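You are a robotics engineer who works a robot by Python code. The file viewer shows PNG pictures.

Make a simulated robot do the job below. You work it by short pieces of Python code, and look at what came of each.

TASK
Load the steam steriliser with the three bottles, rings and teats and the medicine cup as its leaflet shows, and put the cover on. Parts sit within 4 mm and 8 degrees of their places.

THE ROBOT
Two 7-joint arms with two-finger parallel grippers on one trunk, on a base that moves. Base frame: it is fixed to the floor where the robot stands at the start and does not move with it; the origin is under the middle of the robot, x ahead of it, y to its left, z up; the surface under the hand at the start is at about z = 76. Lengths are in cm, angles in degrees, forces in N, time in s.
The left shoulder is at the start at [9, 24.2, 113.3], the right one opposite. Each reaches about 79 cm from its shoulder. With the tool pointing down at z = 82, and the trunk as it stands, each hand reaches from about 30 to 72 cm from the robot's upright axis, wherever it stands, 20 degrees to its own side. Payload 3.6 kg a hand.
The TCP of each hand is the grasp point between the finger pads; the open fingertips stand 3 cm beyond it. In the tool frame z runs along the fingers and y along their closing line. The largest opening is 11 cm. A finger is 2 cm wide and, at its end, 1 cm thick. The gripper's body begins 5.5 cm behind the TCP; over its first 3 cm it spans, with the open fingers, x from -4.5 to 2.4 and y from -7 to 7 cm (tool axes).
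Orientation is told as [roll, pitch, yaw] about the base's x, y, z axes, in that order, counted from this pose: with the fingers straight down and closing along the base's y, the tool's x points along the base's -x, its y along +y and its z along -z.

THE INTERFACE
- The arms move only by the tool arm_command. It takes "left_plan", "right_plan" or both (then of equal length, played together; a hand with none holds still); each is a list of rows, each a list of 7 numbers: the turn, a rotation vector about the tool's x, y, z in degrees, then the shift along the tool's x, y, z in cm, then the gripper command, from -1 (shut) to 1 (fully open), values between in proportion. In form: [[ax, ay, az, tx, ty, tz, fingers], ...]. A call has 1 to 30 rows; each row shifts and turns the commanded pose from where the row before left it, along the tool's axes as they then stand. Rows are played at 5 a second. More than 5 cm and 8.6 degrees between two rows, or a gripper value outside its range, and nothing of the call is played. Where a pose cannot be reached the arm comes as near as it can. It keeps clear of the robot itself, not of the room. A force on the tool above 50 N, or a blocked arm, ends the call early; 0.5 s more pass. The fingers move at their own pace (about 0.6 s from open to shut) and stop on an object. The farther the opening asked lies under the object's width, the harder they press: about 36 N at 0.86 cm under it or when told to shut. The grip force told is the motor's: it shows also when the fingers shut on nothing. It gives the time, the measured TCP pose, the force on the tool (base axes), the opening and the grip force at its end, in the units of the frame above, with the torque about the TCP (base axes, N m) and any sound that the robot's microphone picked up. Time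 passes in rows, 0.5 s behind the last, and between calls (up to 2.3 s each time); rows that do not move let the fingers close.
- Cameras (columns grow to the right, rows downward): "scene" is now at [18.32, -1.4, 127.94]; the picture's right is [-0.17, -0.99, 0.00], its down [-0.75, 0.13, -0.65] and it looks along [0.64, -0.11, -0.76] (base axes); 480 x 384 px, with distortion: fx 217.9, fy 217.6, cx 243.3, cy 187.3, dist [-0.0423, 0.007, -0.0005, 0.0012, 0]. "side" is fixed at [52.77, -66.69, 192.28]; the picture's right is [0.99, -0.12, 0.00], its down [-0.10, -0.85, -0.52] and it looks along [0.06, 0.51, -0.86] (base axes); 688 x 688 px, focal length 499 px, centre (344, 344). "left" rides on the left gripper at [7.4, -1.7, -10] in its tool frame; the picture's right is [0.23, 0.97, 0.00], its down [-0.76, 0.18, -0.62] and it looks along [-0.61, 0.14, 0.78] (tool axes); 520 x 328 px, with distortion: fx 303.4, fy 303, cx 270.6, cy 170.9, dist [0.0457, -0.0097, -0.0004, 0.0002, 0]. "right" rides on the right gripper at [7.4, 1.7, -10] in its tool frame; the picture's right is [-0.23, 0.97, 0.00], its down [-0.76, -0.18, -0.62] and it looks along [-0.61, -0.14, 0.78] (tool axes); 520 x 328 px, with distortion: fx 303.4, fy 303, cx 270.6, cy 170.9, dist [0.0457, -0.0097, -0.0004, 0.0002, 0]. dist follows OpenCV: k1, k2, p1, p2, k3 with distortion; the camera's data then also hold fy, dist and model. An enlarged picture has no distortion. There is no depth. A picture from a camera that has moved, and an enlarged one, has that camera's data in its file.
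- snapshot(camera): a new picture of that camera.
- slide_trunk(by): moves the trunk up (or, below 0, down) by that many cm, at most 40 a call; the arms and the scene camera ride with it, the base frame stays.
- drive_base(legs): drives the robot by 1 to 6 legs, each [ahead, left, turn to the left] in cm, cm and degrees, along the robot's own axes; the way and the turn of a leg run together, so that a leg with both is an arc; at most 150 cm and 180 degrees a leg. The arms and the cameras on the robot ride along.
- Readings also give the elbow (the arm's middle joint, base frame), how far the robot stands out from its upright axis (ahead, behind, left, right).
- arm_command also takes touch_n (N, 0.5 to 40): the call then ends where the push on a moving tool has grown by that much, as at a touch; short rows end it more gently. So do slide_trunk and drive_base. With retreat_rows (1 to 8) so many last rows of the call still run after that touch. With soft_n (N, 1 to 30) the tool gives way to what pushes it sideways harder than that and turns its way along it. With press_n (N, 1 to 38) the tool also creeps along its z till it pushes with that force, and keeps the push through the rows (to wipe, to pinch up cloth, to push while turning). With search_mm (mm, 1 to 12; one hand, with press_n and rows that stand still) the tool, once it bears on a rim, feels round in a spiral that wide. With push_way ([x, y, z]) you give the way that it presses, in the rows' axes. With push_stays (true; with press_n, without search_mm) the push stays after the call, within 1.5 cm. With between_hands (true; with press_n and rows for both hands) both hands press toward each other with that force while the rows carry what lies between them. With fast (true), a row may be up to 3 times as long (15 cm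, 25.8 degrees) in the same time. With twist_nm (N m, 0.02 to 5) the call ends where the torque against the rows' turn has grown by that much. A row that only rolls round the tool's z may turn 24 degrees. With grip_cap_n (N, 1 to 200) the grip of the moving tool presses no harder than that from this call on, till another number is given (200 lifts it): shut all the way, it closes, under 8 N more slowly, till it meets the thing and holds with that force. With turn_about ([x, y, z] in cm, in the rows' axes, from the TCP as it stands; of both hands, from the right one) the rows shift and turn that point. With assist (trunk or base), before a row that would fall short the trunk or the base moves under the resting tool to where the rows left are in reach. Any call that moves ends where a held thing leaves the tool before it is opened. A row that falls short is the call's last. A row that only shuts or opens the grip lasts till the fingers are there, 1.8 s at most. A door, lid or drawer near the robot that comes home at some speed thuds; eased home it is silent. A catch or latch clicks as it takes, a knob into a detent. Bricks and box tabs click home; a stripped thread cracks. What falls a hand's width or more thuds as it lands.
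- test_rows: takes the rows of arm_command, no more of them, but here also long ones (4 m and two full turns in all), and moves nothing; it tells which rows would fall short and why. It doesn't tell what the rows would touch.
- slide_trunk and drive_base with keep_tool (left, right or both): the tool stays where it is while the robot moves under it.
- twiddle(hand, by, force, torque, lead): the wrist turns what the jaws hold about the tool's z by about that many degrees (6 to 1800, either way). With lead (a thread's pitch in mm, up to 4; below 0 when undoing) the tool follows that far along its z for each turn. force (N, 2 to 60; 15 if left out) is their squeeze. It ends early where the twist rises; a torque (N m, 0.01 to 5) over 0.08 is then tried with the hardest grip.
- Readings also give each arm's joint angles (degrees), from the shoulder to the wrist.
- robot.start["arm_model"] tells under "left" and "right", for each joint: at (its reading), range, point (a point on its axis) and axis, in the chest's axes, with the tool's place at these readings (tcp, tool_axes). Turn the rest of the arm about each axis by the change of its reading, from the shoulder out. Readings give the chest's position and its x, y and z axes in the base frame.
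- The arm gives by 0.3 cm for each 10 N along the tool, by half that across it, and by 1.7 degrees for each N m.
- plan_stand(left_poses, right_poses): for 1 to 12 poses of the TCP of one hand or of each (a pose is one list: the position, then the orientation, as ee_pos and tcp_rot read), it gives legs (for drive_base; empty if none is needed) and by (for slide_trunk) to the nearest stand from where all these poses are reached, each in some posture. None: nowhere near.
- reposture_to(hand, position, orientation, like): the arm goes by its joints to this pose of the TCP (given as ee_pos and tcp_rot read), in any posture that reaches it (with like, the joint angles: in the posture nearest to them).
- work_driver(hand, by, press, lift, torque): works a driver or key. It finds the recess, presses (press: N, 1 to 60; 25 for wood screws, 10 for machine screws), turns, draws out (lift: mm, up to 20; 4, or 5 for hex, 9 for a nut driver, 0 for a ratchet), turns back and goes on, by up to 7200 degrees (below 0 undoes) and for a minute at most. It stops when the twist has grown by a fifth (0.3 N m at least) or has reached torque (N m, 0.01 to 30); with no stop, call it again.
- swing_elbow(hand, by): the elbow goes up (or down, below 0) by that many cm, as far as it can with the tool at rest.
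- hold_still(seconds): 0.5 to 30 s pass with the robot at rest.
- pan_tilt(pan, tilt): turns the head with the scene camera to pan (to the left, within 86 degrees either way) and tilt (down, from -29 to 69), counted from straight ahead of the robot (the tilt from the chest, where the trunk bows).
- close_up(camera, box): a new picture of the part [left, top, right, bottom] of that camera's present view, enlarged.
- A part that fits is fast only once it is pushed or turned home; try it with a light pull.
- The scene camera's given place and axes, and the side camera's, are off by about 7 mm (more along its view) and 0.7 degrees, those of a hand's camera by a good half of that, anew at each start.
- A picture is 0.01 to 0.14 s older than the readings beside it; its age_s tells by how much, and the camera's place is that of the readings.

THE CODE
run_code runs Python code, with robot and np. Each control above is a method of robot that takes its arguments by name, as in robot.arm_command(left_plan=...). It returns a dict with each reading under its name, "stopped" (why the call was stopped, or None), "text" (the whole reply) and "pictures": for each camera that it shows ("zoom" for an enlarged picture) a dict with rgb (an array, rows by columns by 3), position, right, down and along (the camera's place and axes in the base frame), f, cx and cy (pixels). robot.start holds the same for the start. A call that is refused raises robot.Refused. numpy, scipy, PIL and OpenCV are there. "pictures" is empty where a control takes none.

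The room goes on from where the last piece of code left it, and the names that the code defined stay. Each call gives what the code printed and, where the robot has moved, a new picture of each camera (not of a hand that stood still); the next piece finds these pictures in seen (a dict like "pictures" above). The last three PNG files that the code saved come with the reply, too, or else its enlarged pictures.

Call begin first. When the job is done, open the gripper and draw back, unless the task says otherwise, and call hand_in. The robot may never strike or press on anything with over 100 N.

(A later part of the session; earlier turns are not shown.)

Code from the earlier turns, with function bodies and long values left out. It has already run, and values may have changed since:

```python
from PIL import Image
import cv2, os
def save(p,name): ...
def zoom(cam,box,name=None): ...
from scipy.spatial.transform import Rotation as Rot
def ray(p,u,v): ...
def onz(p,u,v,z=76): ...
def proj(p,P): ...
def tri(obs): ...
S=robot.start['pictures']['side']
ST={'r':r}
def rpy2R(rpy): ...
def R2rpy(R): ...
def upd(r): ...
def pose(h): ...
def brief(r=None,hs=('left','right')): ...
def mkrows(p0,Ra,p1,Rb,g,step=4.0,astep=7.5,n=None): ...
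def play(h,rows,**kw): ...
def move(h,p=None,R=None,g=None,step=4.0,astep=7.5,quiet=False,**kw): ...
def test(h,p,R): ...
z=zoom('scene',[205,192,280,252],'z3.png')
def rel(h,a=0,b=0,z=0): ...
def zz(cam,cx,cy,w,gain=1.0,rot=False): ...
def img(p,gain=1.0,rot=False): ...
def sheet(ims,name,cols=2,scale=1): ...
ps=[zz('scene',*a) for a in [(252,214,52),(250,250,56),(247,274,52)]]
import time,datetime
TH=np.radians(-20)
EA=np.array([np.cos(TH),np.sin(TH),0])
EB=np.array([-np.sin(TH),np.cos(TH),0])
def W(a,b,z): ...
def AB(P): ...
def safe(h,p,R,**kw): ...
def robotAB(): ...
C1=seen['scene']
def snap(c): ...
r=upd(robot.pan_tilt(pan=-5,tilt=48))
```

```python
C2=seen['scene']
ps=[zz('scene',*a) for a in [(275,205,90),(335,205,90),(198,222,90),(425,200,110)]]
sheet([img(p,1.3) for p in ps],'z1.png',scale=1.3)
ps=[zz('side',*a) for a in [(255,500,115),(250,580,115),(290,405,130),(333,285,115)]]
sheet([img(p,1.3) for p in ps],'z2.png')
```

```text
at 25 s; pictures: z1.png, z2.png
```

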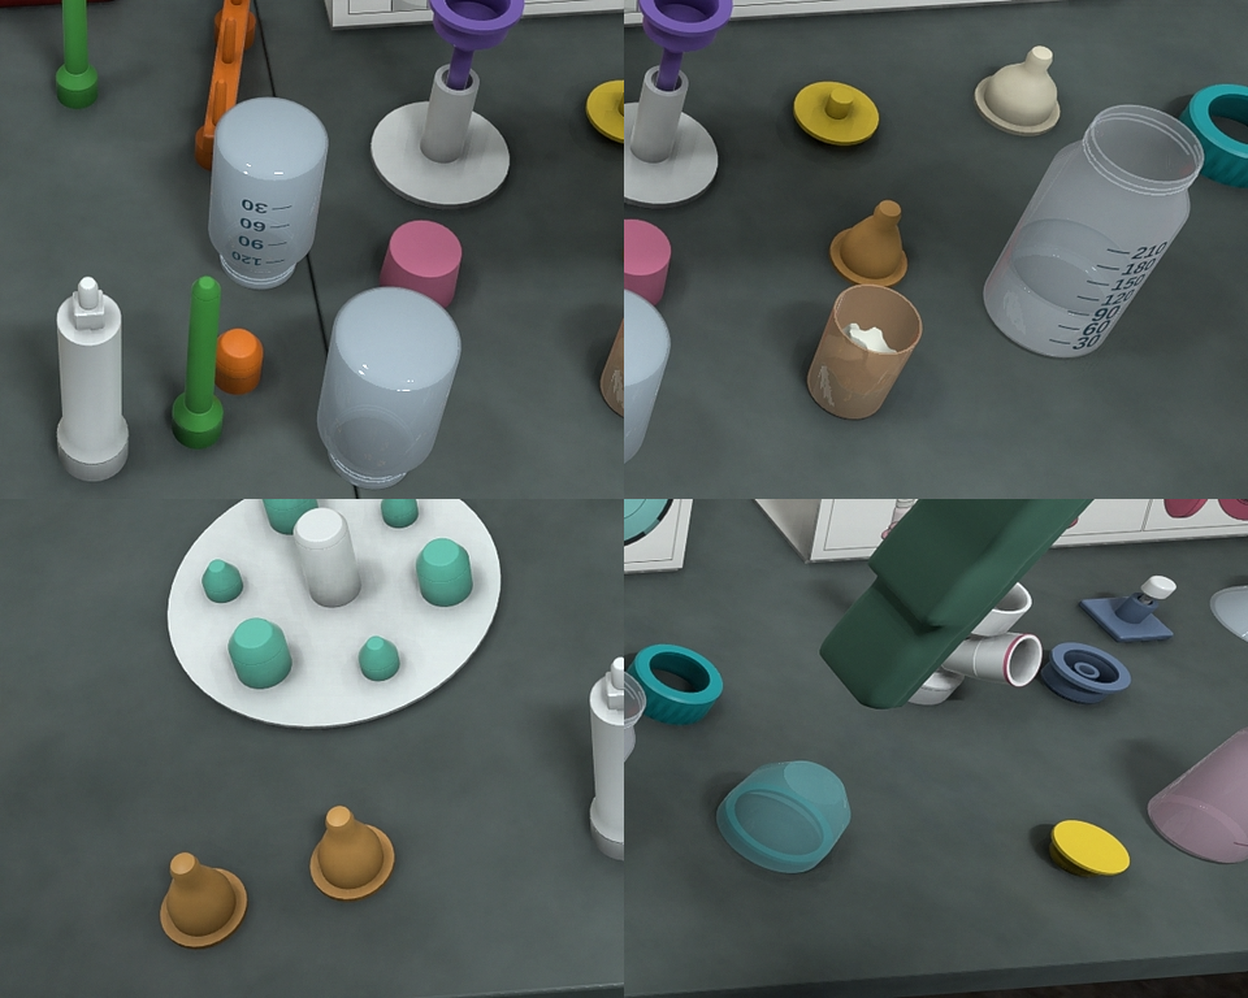

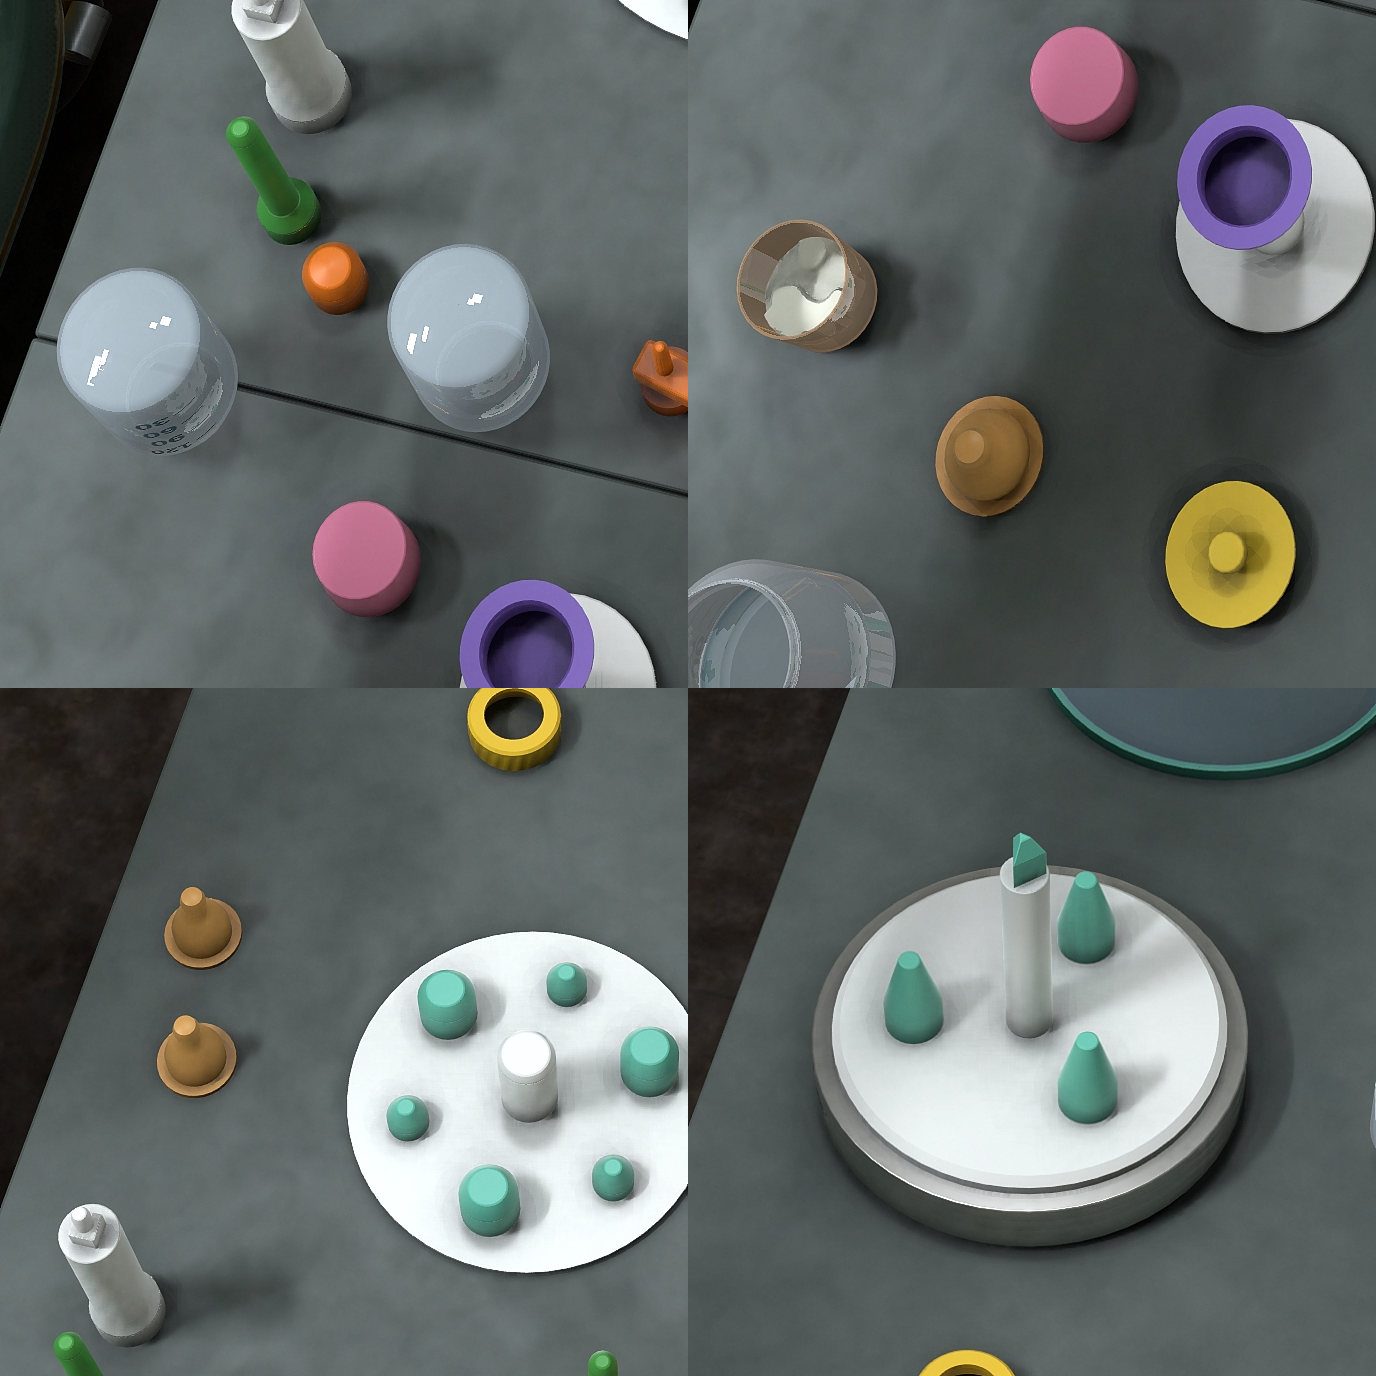

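```python
def goto(a,b,hd=-20,**kw):
    x,y,h=ST['r']['robot x, y, heading']
    d=W(a,b,0)[:2]-np.array([x,y]); c,s=np.cos(np.radians(h)),np.sin(np.radians(h))
    leg=[float(c*d[0]+s*d[1]),float(-s*d[0]+c*d[1]),float(hd-h)]
    r=upd(robot.drive_base(legs=[leg],**kw)); print('drive',np.round(leg,1),'->',robotAB(),r['stopped']); return r
goto(0,28)
brief()
print(AB(pose('right')[0]))
print(test('right',W(45,12,108),[0,0,-20]))
for nm,ps_ in [('far rings',[(72.2,79,78.5),(80.2,81,78.5)]),('b1',[(68,38.7,85),(49.5,40,90),(49.5,40,105)]),('b23',[(40.7,-25,85),(52,-22,85),(49.5,40,90),(49.5,40,105),(50,-41,79)])]:
    print(nm,robot.plan_stand(right_poses=[list(W(*p))+[0,0,-20] for p in ps_])['text'])
```

```text
drive [ 8.1 38.4 -1. ] -> (array([-0.14, 27.93]), -20.4) None
t 27.5 stopped: None base [9.42, 26.29, -20.4]
  left [50.75, 48.68, 113.94] [-0.3, 0.1, -20.8] F [0.3, 0.1, 0.3] T [0.0, 0.01, -0.02] w 11.02 g 0.1 q [114.2, 85.0, -81.1, 133.5, 161.6, -136.9, 102.9]
  right [29.19, -13.0, 118.3] [0.4, 0.2, -20.3] F [0.2, 0.9, 0.0] T [-0.01, -0.05, -0.01] w 10.98 g 0.0 q [144.9, 71.4, -107.4, 130.0, -105.5, 127.4, -165.8]
[ 31.88  -2.23 118.3 ]
every row is in reach
far rings legs: [[22.5, 52.5, 0.0], [0.0, 0.0, 15.0]]
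by: -10.0
b1 legs: [[15.0, 15.0, 0.0]]
by: -10.0
b23 legs: [[15.0, -7.5, 0.0], [0.0, 0.0, 15.0]]
by: -10.0
at 28 s; pictures: scene, right, left, side
```

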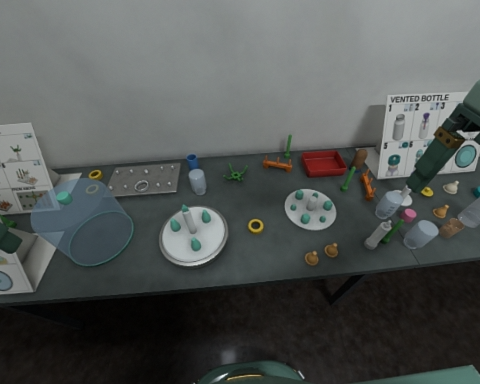

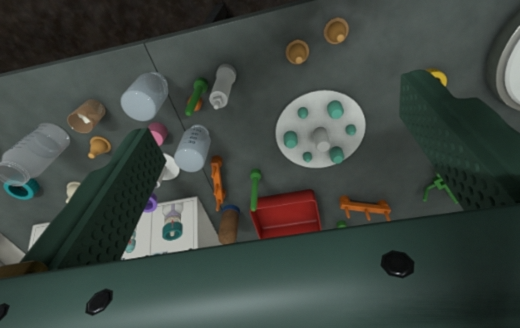

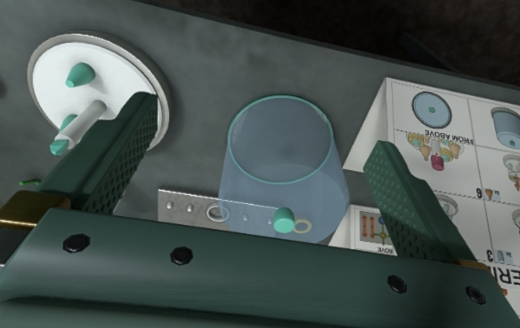

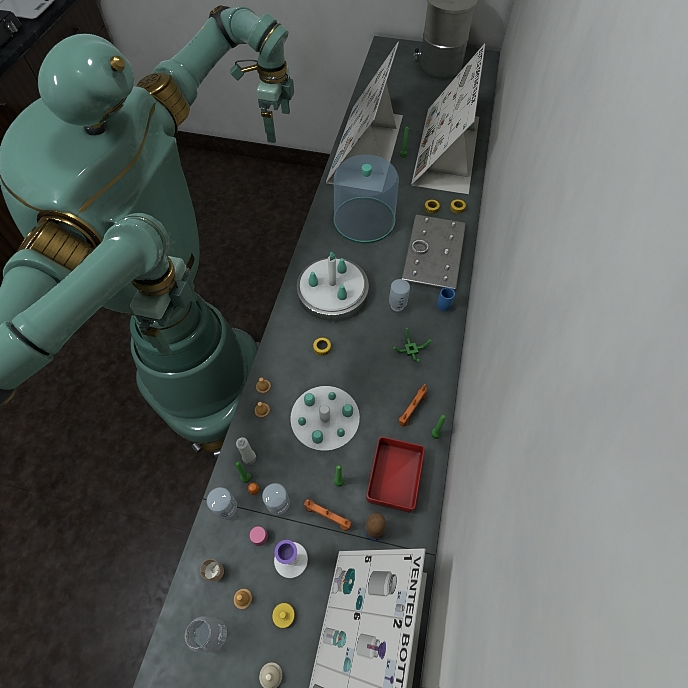

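```python
p=AB(pose('left')[0]); print(p)
for tp in ([26,72,128],[28,70,126],[30,68,125]):
    t=test('left',W(*tp),[0,0,-20]); print(tp,t)
    if t.startswith('every'): move('left',W(*tp),[0,0,-20]); break
r=upd(robot.slide_trunk(by=-8)); brief()
print(r['chest position'],r['chest axes'])
safe('right',W(48,6,102),[0,0,-20])
```

```text
[ 31.04  63.1  113.94]
[26, 72, 128] left hand would fall short: row 1, 2, 3, 4, 5 (row 1: joint 5 at its end (1 is at the shoulder); short by 2.1 cm and 0.0 degrees; another posture of the arm reaches the last pose; with assist the robot looks for a place from which the rows are in reach)
[28, 70, 126] left hand would fall short: row 1, 2, 3, 4 (row 1: joint 5 at its end (1 is at the shoulder); short by 2.1 cm and 0.0 degrees; another posture of the arm reaches the last pose; with assist the robot looks for a place from which the rows are in reach)
[30, 68, 125] left hand would fall short: row 1, 2, 3, 4 (row 1: joint 1, 5 at its end (1 is at the shoulder); short by 0.5 cm and 0.0 degrees; another posture of the arm reaches the last pose; with assist the robot looks for a place from which the rows are in reach)
t 29.3 stopped: None base [9.39, 26.27, -20.4]
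  left [50.72, 48.72, 105.65] [-0.4, 0.3, -20.8] F [-0.2, 0.6, -0.3] T [-0.01, -0.09, 0.03] w 11.02 g 0.0 q [109.4, 88.7, -69.9, 138.2, 164.9, -138.3, 105.4]
  right [29.24, -12.95, 110.18] [0.2, 0.3, -20.2] F [-0.9, -0.6, 0.4] T [-0.04, -0.03, -0.01] w 10.98 g 0.1 q [123.7, 74.5, -76.0, 134.7, -114.2, 141.8, -168.8]
[16.49, 23.83, 113.5] [[0.9194, -0.3404, -0.1968], [0.3472, 0.9378, -0.0001], [0.1846, -0.0682, 0.9804]]
t 30.8 stopped: None base [9.41, 26.26, -20.4]
  right [47.4, -10.9, 102.21] [0.0, 0.4, -20.3] F [0.0, 0.0, -0.5] T [0.04, -0.01, 0.0] w 10.98 g 0.0 q [108.5, 47.7, -84.3, 108.2, -124.2, 123.0, -161.3]
  >> right joints allow a turn about the tool's z of: [360.0, -10.0]
at 31 s; pictures: scene, right, left, side
```

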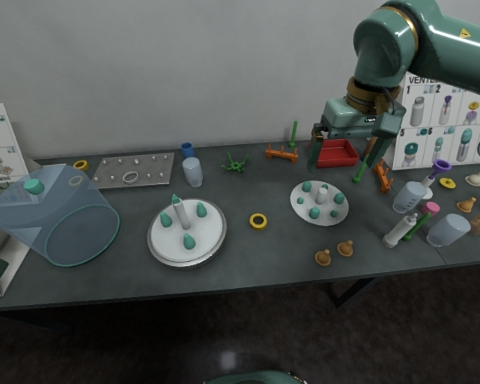

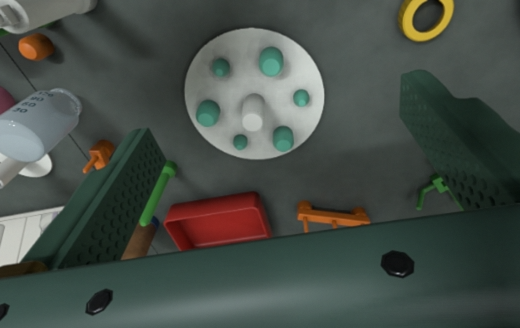

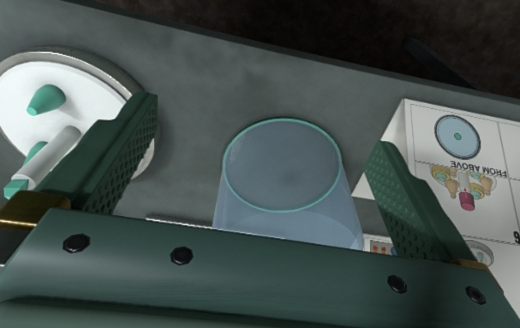

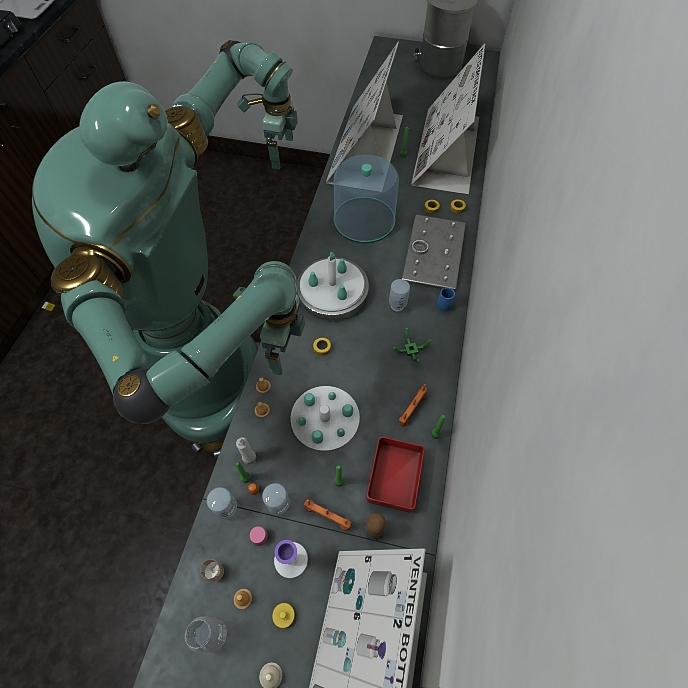

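```python
for tp,rp in (([36,60,122],[0,0,-20]),([34,58,122],[0,0,-20]),([34,60,122],[0,-20,-20]),([32,62,122],[15,0,-20]),([32,62,122],[-15,0,-20]),([36,55,122],[0,0,-40])):
    t=test('left',W(*tp),rp); print(tp,rp,t)
    if t.startswith('every'): move('left',W(*tp),rp); break
```

```text
[36, 60, 122] [0, 0, -20] left hand would fall short: row 1, 2, 3, 4, 5 (row 1: joint 5 at its end (1 is at the shoulder); short by 3.5 cm and 0.0 degrees; another posture of the arm reaches the last pose; with assist the robot looks for a place from which the rows are in reach)
[34, 58, 122] [0, 0, -20] left hand would fall short: row 1, 2, 3, 4, 5 (row 1: joint 5 at its end (1 is at the shoulder); short by 3.5 cm and 0.0 degrees; another posture of the arm reaches the last pose; with assist the robot looks for a place from which the rows are in reach)
[34, 60, 122] [0, -20, -20] left hand would fall short: row 1, 2, 3, 4, 5 (row 1: joint 5 at its end (1 is at the shoulder); short by 3.4 cm and 4.0 degrees; another posture of the arm reaches the last pose; with assist the robot looks for a place from which the rows are in reach)
[32, 62, 122] [15, 0, -20] left hand would fall short: row 1, 2, 3, 4, 5 (row 1: joint 5 at its end (1 is at the shoulder); short by 3.3 cm and 3.0 degrees; another posture of the arm reaches the last pose; with assist the robot looks for a place from which the rows are in reach)
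[32, 62, 122] [-15, 0, -20] left hand would fall short: row 1, 2, 3, 4, 5 (row 1: joint 5 at its end (1 is at the shoulder); short by 3.3 cm and 3.0 degrees; another posture of the arm reaches the last pose; with assist the robot looks for a place from which the rows are in reach)
[36, 55, 122] [0, 0, -40] left hand would fall short: row 1, 2, 3, 4, 5 (row 1: joint 5 at its end (1 is at the shoulder); short by 3.8 cm and 4.0 degrees; another posture of the arm reaches the last pose; with assist the robot looks for a place from which the rows are in reach)
at 31 s; pictures: scene, side
```

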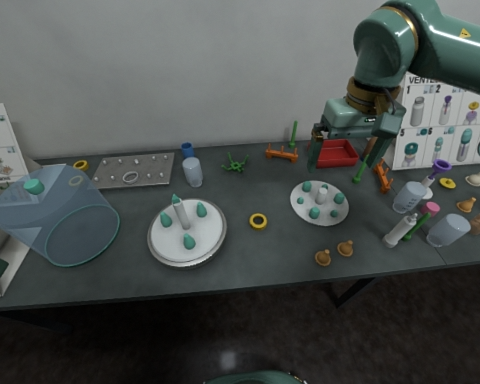

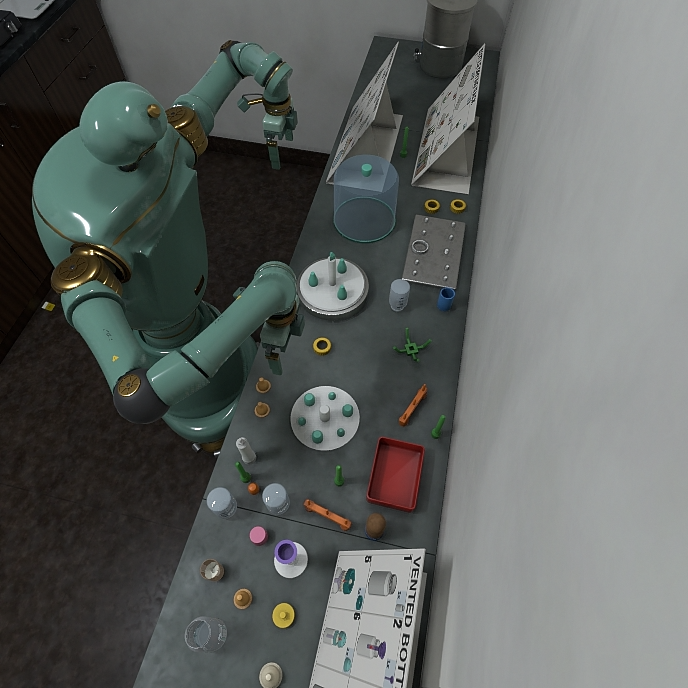

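```python
from scipy.optimize import least_squares
AM=robot.start['arm_model']
def fk(h,q,r=None,full=False):
    r=r or ST['r']; m=AM[h]
    R=np.eye(3); t=np.zeros(3); pts=[]
    for i in range(7):
        ax=np.array(m['axis'][i]); pt=np.array(m['point'][i])
        pts.append(R@pt+t)
        Ri=Rot.from_rotvec(ax/np.linalg.norm(ax)*np.radians(q[i]-m['at'][i])).as_matrix()
        t=t+R@(pt-Ri@pt); R=R@Ri
    p=R@np.array(m['tcp'])+t; Rt=R@np.array(m['tool_axes']).T
    Cc=np.array(r['chest axes']).T; c=np.array(r['chest position'])
    if full: return Cc@p+c, Cc@Rt, [Cc@x+c for x in pts]
    return Cc@p+c, Cc@Rt
for h in ('left','right'):
    p,R=fk(h,ST['r'][h+'_joint angles']); print(p,pose(h)[0],R2rpy(R))
def iks(h,p,R,n=40,seed=0):
    rng=np.random.default_rng(seed); rg=np.array(AM[h]['range']); mid=rg.mean(1); half=(rg[:,1]-rg[:,0])/2
    if np.array(R).shape==(3,): R=rpy2R(R)
    def f(q):
        pp,RR=fk(h,q)
        return np.r_[pp-p,Rot.from_matrix(RR@R.T).as_rotvec()*30,0.1*((q-mid)/half)**3]
    out=[]
    for k in range(n):
        s=least_squares(f,mid+half*rng.uniform(-.9,.9,7),bounds=(rg[:,0],rg[:,1]),max_nfev=60)
        if np.linalg.norm(s.fun[:6])<0.1 and not any(np.abs(s.x-o).max()<12 for o in out): out.append(s.x)
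    return out
for q in iks('left',W(32,66,122),[0,0,-20],n=25): print(np.round(q),AB(fk('left',q,full=True)[2][3]))
```

```text
[ 50.83  48.66 105.7 ] [ 50.84  48.81 105.81] [ -0.28   0.23 -20.79]
[ 47.26 -10.79 102.22] [ 47.4  -10.9  102.21] [ -0.02   0.39 -20.25]
[ 28. 126.  15. 112. -91. 130. 160.] [  6.74  76.99 132.12]
at 31 s; pictures: none, as the robot has not moved
```

```python
r=upd(robot.slide_trunk(by=12)); brief(r)
try:
    r=upd(robot.reposture_to(hand='left',position=[float(x) for x in W(30,64,134)],orientation=[0,0,-20])); brief(r)
    print(AB(r['left_elbow']),r['stands out'])
except robot.Refused as e: print('refused',e)
```

```text
t 32.8 stopped: None base [9.4, 26.26, -20.4]
  left [50.92, 48.47, 117.75] [-0.3, 0.3, -20.8] F [0.3, 0.4, 0.3] T [0.01, 0.04, 0.01] w 11.02 g 0.0 q [97.7, 82.6, -66.7, 131.5, 162.0, -139.6, 105.2]
  right [47.35, -10.75, 114.22] [0.0, -0.2, -20.3] F [-0.2, -0.3, 0.3] T [0.03, 0.03, 0.01] w 10.98 g 0.0 q [113.5, 43.7, -100.2, 99.6, -112.4, 109.7, -160.6]
t 38.4 stopped: None base [9.4, 26.26, -20.4]
  left [50.17, 49.89, 133.84] [0.1, 0.0, -20.0] F [0.3, 0.2, -1.0] T [-0.01, -0.02, -0.01] w 11.02 g 0.0 q [14.4, 125.3, 23.3, 111.8, -90.3, 128.7, 165.9]
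  right [47.2, -10.76, 114.16] [0.0, -0.3, -20.2] F [0.4, 0.5, 0.1] T [0.01, 0.01, -0.04] w 10.98 g 0.0 q [113.5, 43.7, -100.4, 99.6, -112.3, 109.3, -160.6]
[  5.4   76.83 144.59] [53.3, 30.4, 56.8, 50.6]
at 38 s; pictures: scene, right, left, side
```

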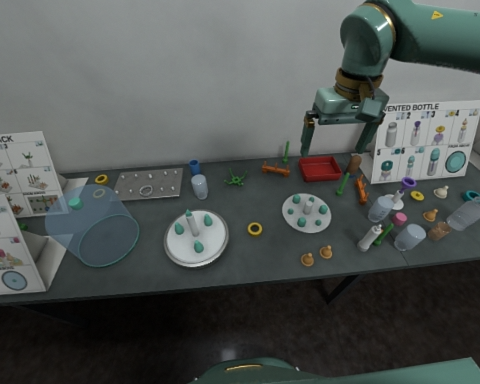

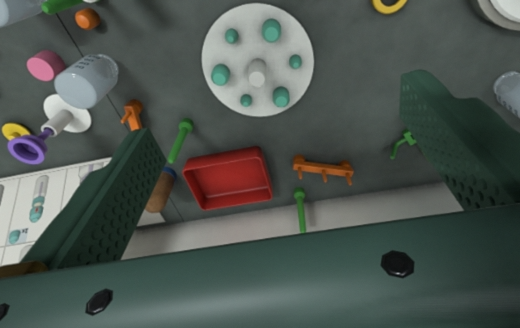

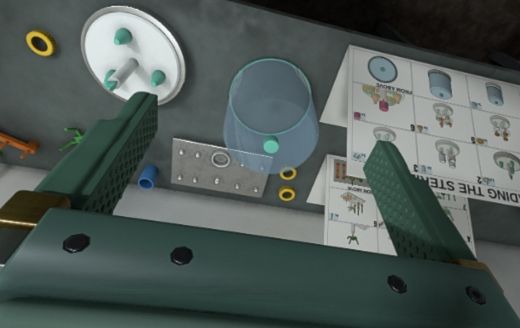

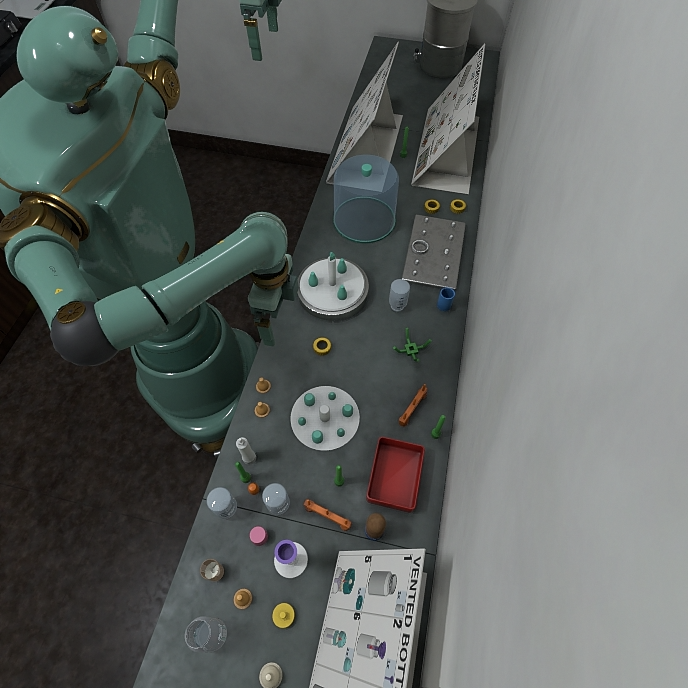

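```python
r=upd(robot.slide_trunk(by=-14)); 
goto(5,26)
def tagged(r,key,h):
    p=dict(r['pictures'][key]); upd(r)
    p['T']=pose(h) if h else None; p['hand']=h
    return p
def shot(h='right'):
    return tagged(robot.snapshot(camera=h),h,h if h in('left','right') else None)
def zshot(cam,cx,cy,w):
    H,Wd={'scene':(384,480),'side':(688,688),'left':(328,520),'right':(328,520)}[cam]
    w=min(w,Wd); hh=w*H/Wd
    l=min(max(cx-w/2,0),Wd-w); t=min(max(cy-hh/2,0),H-hh)
    r=robot.close_up(camera=cam,box=[int(round(l)),int(round(t)),int(round(l+w)),int(round(t+hh))])
    return tagged(r,'zoom',cam if cam in('left','right') else None)
def viewpose(P,ztcp,rpy,uv=(270,95)):
    # TCP position from which the right camera sees P at pixel uv
    R=rpy2R(rpy); d=np.array([-0.61,-0.14,0.78])+(uv[0]-270.6)/303*np.array([-0.23,0.97,0])+(uv[1]-170.9)/303*np.array([-0.76,-0.18,-0.62])
    d=R@d; c=R@np.array([7.4,1.7,-10]); s=(P[2]-(ztcp+c[2]))/d[2]
    return P-d*s-c
TRAY=W(56.8,1.6,76.5)
CAL=[]
r=robot.snapshot(camera='right'); print(r.keys())
for yaw,z in [(-20,96),(-20,106),(-65,96),(-110,95),(-110,105),(-155,96),(-200,96),(-200,104)]:
    tp=viewpose(TRAY,z,[0,0,yaw]); t=test('right',tp,[0,0,yaw])
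    if not t.startswith('every'): print(yaw,z,t); continue
    move('right',tp,[0,0,yaw],quiet=True); upd(robot.hold_still(seconds=0.5))
    p=shot(); u,v=proj(p,TRAY)[0]; zp=zshot('right',u,v,300 if z<100 else 240)
    CAL.append((p,zp)); print(yaw,z,AB(pose('right')[0]),ST['r']['right_joint angles'])
sheet([img(c[1]) for c in CAL],'z1.png',cols=3)
for k,v in CAL[0][1].items():
    if k!='rgb':print(k,v,CAL[0][0].get(k))
```

```text
drive [ 5.2 -1.9  0.4] -> (array([ 5.32, 26.31]), -19.8) None
dict_keys(['stopped', 'text', 'taken', 'pictures'])
-20 96 [50.75  3.12 95.82] [118.1, 53.8, -101.7, 118.7, -114.5, 104.3, -149.1]
-20 106 [ 46.58   4.01 106.08] [131.1, 54.0, -95.9, 121.8, -106.4, 118.2, -151.7]
-65 96 [53.84  6.73 96.12] [113.4, 45.5, -96.6, 110.7, -116.9, 107.5, -104.5]
-110 95 [57.98  6.89 94.74] [108.2, 41.1, -92.9, 99.9, -120.9, 109.6, -66.7]
-110 105 [ 59.    11.52 105.05] [120.2, 31.3, -91.9, 89.9, -115.7, 120.2, -71.8]
-155 96 [62.    4.61 96.03] [107.3, 39.3, -90.1, 88.9, -123.8, 113.6, -32.4]
-200 96 [62.55  0.27 95.96] [104.4, 43.7, -85.9, 87.4, -128.6, 117.4, 4.6]
-200 104 [ 66.2   -0.57 104.03] [115.7, 36.6, -90.2, 70.5, -126.7, 125.4, -9.3]
position [ 42.43 -10.23 105.81] [ 42.43 -10.23 105.81]
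right [0.54 0.84 0.  ] [0.54 0.84 0.  ]
down [ 0.65 -0.43  0.63] [ 0.65 -0.43  0.63]
along [ 0.53 -0.34 -0.78] [ 0.53 -0.34 -0.78]
f 528.5 303.4
cx 264.4 270.6
cy 288.8 170.9
age_s 0.069 0.069
T (array([ 48.76, -14.43,  95.82]), array([[-0.94,  0.34,  0.  ],
       [ 0.34,  0.94,  0.  ],
       [-0.  ,  0.  , -1.  ]])) (array([ 48.76, -14.43,  95.82]), array([[-0.94,  0.34,  0.  ],
       [ 0.34,  0.94,  0.  ],
       [-0.  ,  0.  , -1.  ]]))
hand right right
at 58 s; pictures: scene, right, left, side, z1.png
```

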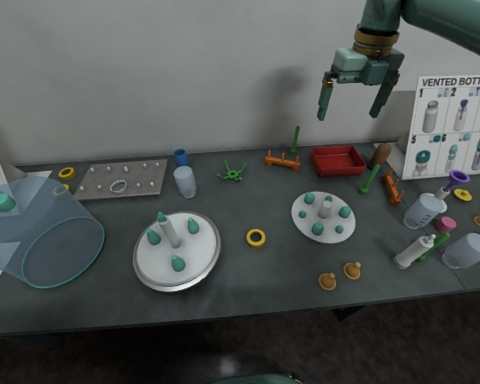

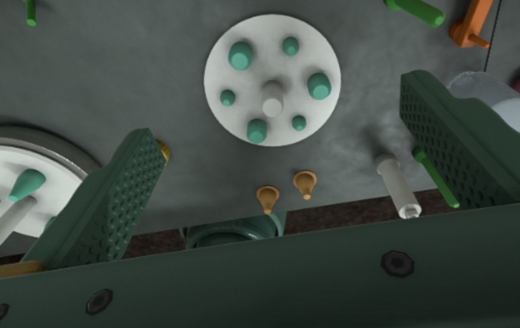

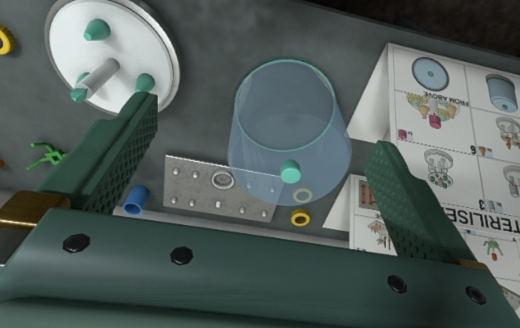

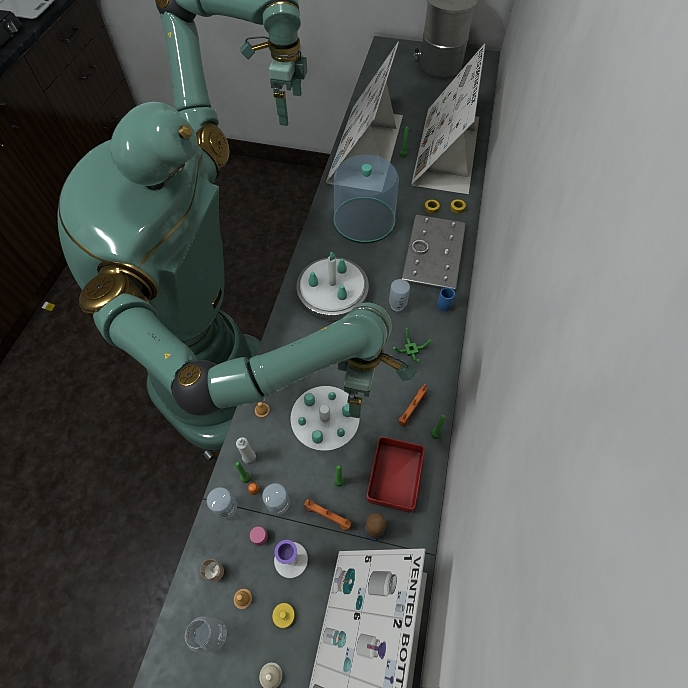

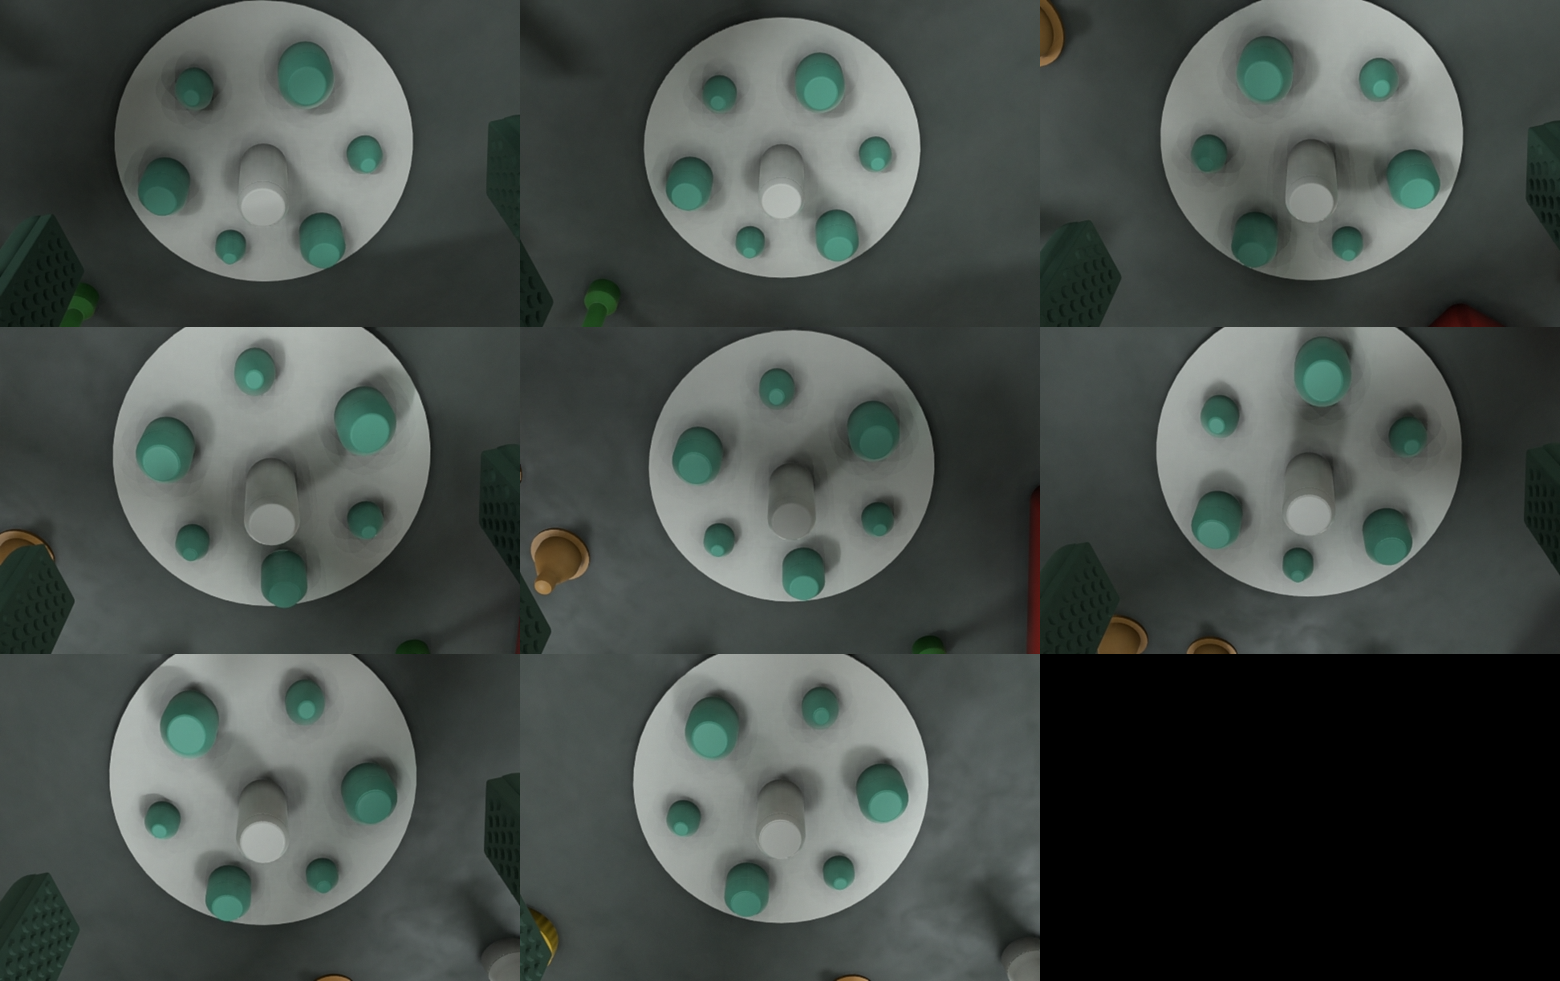

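```python
def tilt(yaw,ax=0,ay=0):
    # straight-down pose with this yaw, then turned about the tool's own x and y
    return rpy2R([0,0,yaw])@Rot.from_euler('xy',[ax,ay],degrees=True).as_matrix()
for yaw,ax,ay,z in [(-155,0,25,98),(-110,0,25,98),(-110,25,0,98),(-110,-25,0,98),(-65,0,-20,97),(-20,0,-22,97),(-20,0,25,98),(-20,25,0,98),(-20,-25,0,98)]:
    rp=R2rpy(tilt(yaw,ax,ay))
    tp=viewpose(TRAY,z,rp,uv=(270,110)); t=test('right',tp,rp)
    if not t.startswith('every'): print(yaw,ax,ay,t); continue
    move('right',tp,rp,quiet=True); upd(robot.hold_still(seconds=0.5))
    p=shot(); u,v=proj(p,TRAY)[0]; zp=zshot('right',u,v,320)
    CAL.append((p,zp)); print(yaw,ax,ay,AB(pose('right')[0]),ST['r']['right_joint angles'])
safe('right',W(48,15,103),[0,0,-20])
sheet([img(c[1]) for c in CAL[8:]],'z1.png',cols=3)
```

```text
-155 0 25 [57.05 -0.76 98.06] [94.4, 66.5, -72.4, 114.5, -116.5, 90.2, -23.9]
-110 0 25 [58.66  0.2  97.97] [98.4, 57.8, -76.9, 95.6, -103.1, 101.5, -83.5]
-110 25 0 right hand would fall short: row 5 (row 5: the arm is stretched; short by 2.1 cm and 5.0 degrees; no clear posture reaches the last pose from here; it does with the base 10.0 cm ahead and 0.0 to the left; it does with the tool turned by [11.0, -27.0, -9.0] degrees about the base axes; with assist the robot looks for a place from which the rows are in reach)
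-110 -25 0 [49.1  10.76 98.07] [109.0, 45.4, -87.3, 137.0, -143.7, 112.9, -35.8]
-65 0 -20 [45.2  16.54 96.93] [120.0, 22.5, -98.8, 127.4, -129.0, 118.2, -72.0]
-20 0 -22 right hand would fall short: row 3, 4, 5, 6 (row 3: joint 4 at its end (1 is at the shoulder); short by 1.5 cm and 4.0 degrees; the last pose is in reach with the trunk moved by -20.0 cm; with assist the robot looks for a place from which the rows are in reach)
-20 0 25 right hand would fall short: row 9 (row 9: joint 7 at its end (1 is at the shoulder); short by 1.6 cm and 6.0 degrees; another posture of the arm reaches the last pose; with assist the robot looks for a place from which the rows are in reach)
-20 25 0 [46.68 14.2  98.01] [128.6, 18.7, -109.3, 114.2, -111.3, 118.3, -131.8]
-20 -25 0 [47.56 -5.57 97.98] [121.7, 80.6, -102.8, 118.0, -94.3, 95.2, -172.4]
t 74.5 stopped: None base [13.99, 22.91, -19.8]
  right [50.23, -2.12, 103.21] [-0.1, -0.1, -20.0] F [-0.1, 0.1, 0.3] T [-0.04, -0.01, 0.0] w 10.98 g 0.0 q [130.6, 33.2, -101.1, 115.9, -98.6, 101.7, -132.2]
  >> right joints allow a turn about the tool's z of: [330.0, -40.0]
at 75 s; pictures: scene, right, side, z1.png
```

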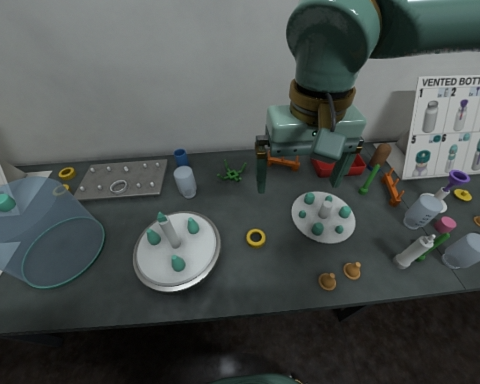

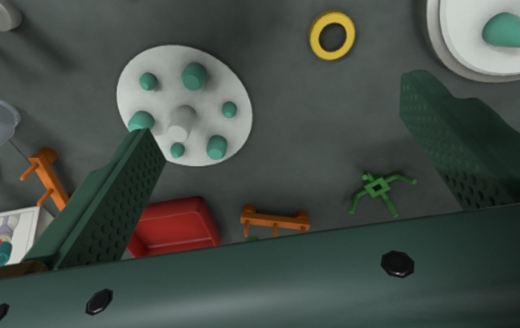

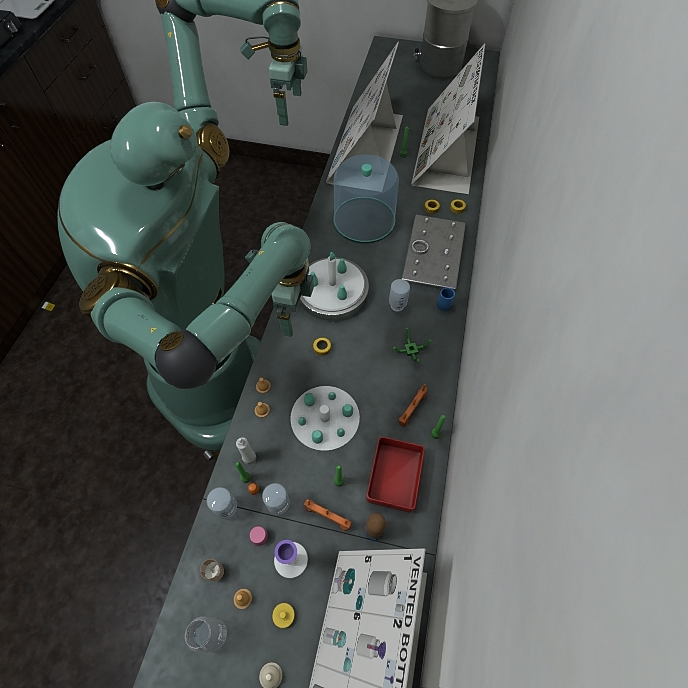

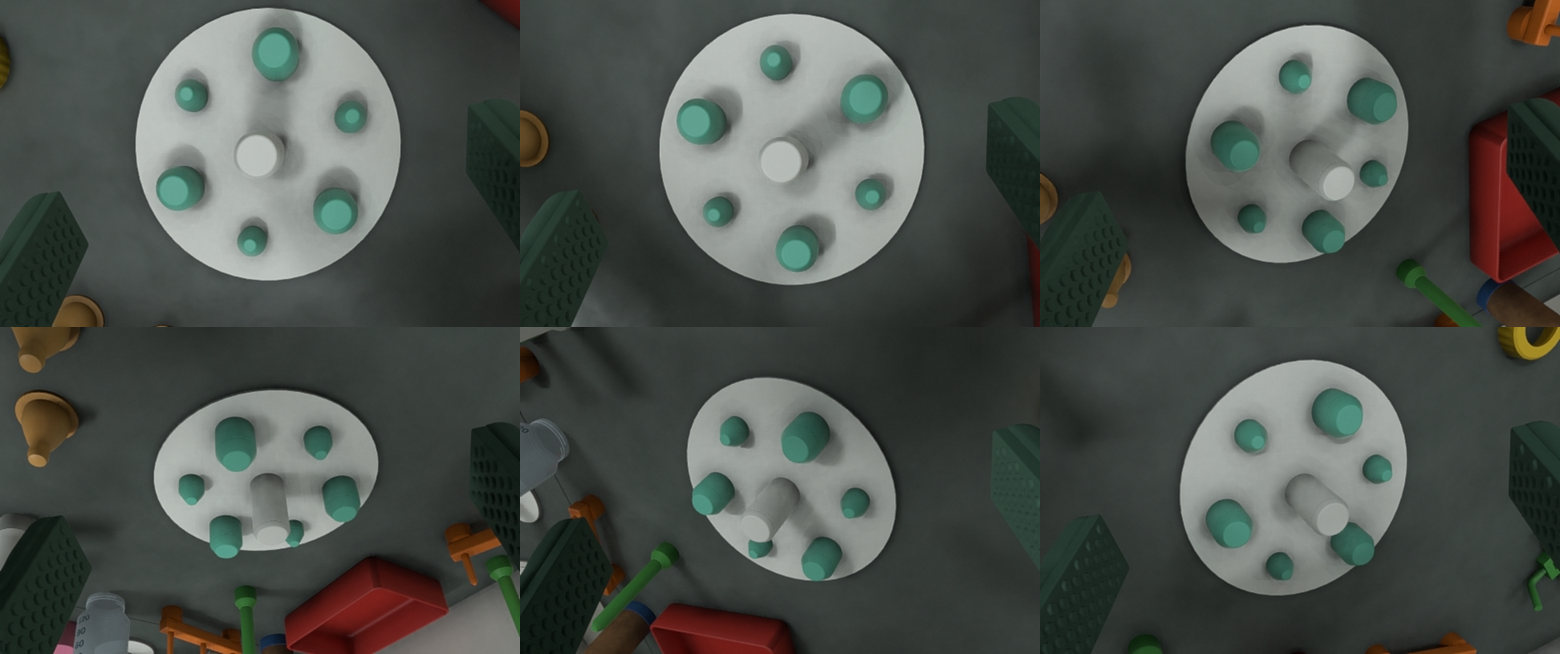

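```python
DEL={'right':np.zeros(6),'left':np.zeros(6)}   # shift (tool axes, cm), turn (tool axes, deg) about the camera
def cor(p,d=None,e=None):
    h=p.get('hand')
    if not h: return p
    d=DEL[h] if d is None else d
    tp,R=p['T']; q={k:v for k,v in p.items()}
    Q=R@Rot.from_rotvec(np.radians(d[3:])).as_matrix()@R.T
    pos=np.array(p['position'])+R@d[:3]
    if e is not None:
        E=Rot.from_rotvec(np.radians(e[3:])).as_matrix(); pos=tp+E@(pos-tp)+e[:3]; Q=E@Q
    q['position']=pos
    for k in('right','down','along'): q[k]=Q@np.array(p[k])
    q['hand']=None
    return q
AN=np.linspace(0,2*np.pi,64,endpoint=False); CS=np.c_[np.cos(AN),np.sin(AN)]
CIRC=np.c_[CS,np.zeros(64)]
def rev(c,prof,R=None):
    P=np.vstack([CIRC*r+[0,0,z] for r,z in prof])
    if R is not None: P=P@R.T
    return P+np.array(c)
def sdist(p,P,q):
    h=(proj(p,P)@CS.T).max(0); return (q@CS.T-h).max(1)
def contours(ch,thr,minarea=60,up=4):
    big=cv2.resize(ch.astype(np.float32),None,fx=up,fy=up,interpolation=cv2.INTER_LINEAR)
    cs,_=cv2.findContours((big>thr).astype(np.uint8),cv2.RETR_EXTERNAL,cv2.CHAIN_APPROX_NONE)
    out=[]
    for c in cs:
        if cv2.contourArea(c)>minarea*up*up:
            q=(c[:,0,:]+0.5)/up; out.append(q)
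    return out
def inb(q,sh,m=2): return q[(q[:,0]>m)&(q[:,1]>m)&(q[:,0]<sh[1]-m)&(q[:,1]<sh[0]-m)]
def sub(q,n): return q[np.linspace(0,len(q)-1,min(n,len(q))).astype(int)]
def pegpos(c,yaw,rl,rs): return [c+(rl if k%2==0 else rs)*np.array([np.cos(np.radians(yaw+60*k)),np.sin(np.radians(yaw+60*k)),0]) for k in range(6)]
OB=[]
for p,z in CAL:
    a=cv2.GaussianBlur(np.asarray(z['rgb']).astype(np.float32),(0,0),0.6)
    ch=(a[...,1]-a[...,0])/(a[...,1]+a[...,0]+1)
    u,v=proj(z,TRAY)[0]
    cs=[c for c in contours(a[...,0],95,2000)]; c=min(cs,key=lambda c:np.linalg.norm(c.mean(0)-[u,v]))
    hull=cv2.convexHull(c.astype(np.float32))
    d=np.array([cv2.pointPolygonTest(hull,(float(x),float(y)),True) for x,y in c[::6]])
    rim=sub(inb(c[::6][d<0.6],a.shape),80)
    pg=[sub(q,30) for q in contours(ch,0.13,200) if cv2.pointPolygonTest(hull,tuple(map(float,q.mean(0))),True)>0 and cv2.contourArea(q.astype(np.float32))<4500]
    OB.append((z,rim,pg))
print([len(o[2]) for o in OB])
z,rim,pg=OB[0]
for q in pg:
    X=onz(z,*q.mean(0),77.5)-TRAY; print(np.hypot(X[0],X[1]),np.degrees(np.arctan2(X[1],X[0])),cv2.contourArea(q.astype(np.float32)))
```

```text
[6, 6, 6, 0, 6, 6, 6, 6, 6, 6, 6, 6, 6, 6]
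5.68849751078581 -52.69650913524333 766.90625
6.2910254334675 5.9158275112864525 1990.65625
5.79190792843277 -112.52224564867343 2279.46875
6.05438212739063 66.1582041976097 982.5625
5.799102822547322 -176.78486180679272 1173.8125
5.867978894101871 123.42740979843548 2764.90625
at 75 s; pictures: none, as the robot has not moved
```

```python
def traymodel(x):
    c=x[0:3]; rad,yaw,rl,rs=x[3:7]; L=x[7:11]; Sm=x[11:15]
    pp=pegpos(c,yaw,rl,rs)
    return rev(c,[(rad,0)]),[rev(pp[k],[(s[0],0),(s[0],s[1]),(s[2],s[3])]) for k,s in zip(range(6),[L,Sm]*3)],pp
x0=np.r_[TRAY,7.8,6,5.4,5.4,1.35,1.7,0.9,2.5,0.95,0.9,0.4,1.8]
use=[o for o in OB if len(o[2])==6]
asg=[]
for z,rim,pg in use:
    pp=traymodel(x0)[2]; uv=proj(z,np.array(pp)+[0,0,1])
    asg.append([int(np.argmin(np.linalg.norm(uv-q.mean(0),axis=1))) for q in pg])
print(asg)
def res(v):
    d=v[:6]; x=v[6:21]; E=v[21:].reshape(-1,6); disc,pegs,_=traymodel(x); out=[]
    for (z,rim,pg),a,e in zip(use,asg,E):
        p=cor(z,d,e)
        out.append(sdist(p,disc,rim)*0.35)
        for q,k in zip(pg,a): out.append(sdist(p,pegs[k],q)*0.35)
    out.append((E/np.array([.06,.06,.06,.12,.12,.12])).ravel()*0.5)
    out.append(d/np.array([.4,.4,.4,.4,.4,.4])*0.5)
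    return np.concatenate(out)
t0=time.time()
s=least_squares(res,np.r_[np.zeros(6),x0,np.zeros(6*len(use))],loss='soft_l1',f_scale=0.5,max_nfev=15)
print(time.time()-t0,np.sqrt(np.mean(s.fun**2))/0.35)
print('cam',s.x[:6]);print('tray',AB(s.x[6:9]),s.x[9:21]);print(s.x[21:].reshape(-1,6))
cov=np.linalg.inv(s.jac.T@s.jac)*0.25; print('sd',np.sqrt(np.diag(cov))[:12])
```

```text
[[5, 0, 4, 1, 3, 2], [5, 0, 4, 1, 3, 2], [5, 4, 0, 3, 1, 2], [4, 3, 5, 2, 0, 1], [3, 4, 2, 5, 1, 0], [2, 3, 1, 4, 0, 5], [2, 3, 1, 4, 0, 5], [3, 4, 2, 5, 1, 0], [4, 3, 5, 2, 0, 1], [4, 3, 5, 2, 0, 1], [5, 4, 0, 3, 1, 2], [5, 0, 1, 4, 3, 2], [5, 0, 4, 1, 3, 2]]
11.936025142669678 0.5821205829725945
cam [-0.69 -0.11  0.86  0.28  0.18 -0.07]
tray [57.32  1.55 76.27] [8.59 5.67 5.81 5.8  1.32 1.92 0.87 2.85 0.92 0.71 0.49 1.72]
[[-0.02 -0.01 -0.01 -0.04  0.07 -0.06]
 [ 0.02  0.01  0.06 -0.01 -0.04  0.02]
 [-0.05  0.01 -0.08  0.01  0.2   0.03]
 [ 0.01  0.    0.07 -0.   -0.07 -0.01]
 [-0.07  0.01 -0.02  0.02  0.08  0.03]
 [ 0.06  0.06  0.01  0.02  0.03 -0.01]
 [-0.12  0.03 -0.07  0.05  0.04 -0.01]
 [ 0.03 -0.05 -0.02 -0.13 -0.03 -0.01]
 [ 0.06 -0.06  0.03 -0.08 -0.04  0.04]
 [ 0.06  0.03 -0.    0.06 -0.11 -0.01]
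 [ 0.01 -0.17 -0.03  0.03  0.01 -0.03]
 [-0.08  0.06  0.02  0.08  0.05 -0.06]
 [ 0.02 -0.04  0.02 -0.1  -0.01 -0.01]]
sd [0.11 0.07 0.24 0.07 0.08 0.21 0.03 0.03 0.12 0.06 0.21 0.04]
at 75 s; pictures: none, as the robot has not moved
```

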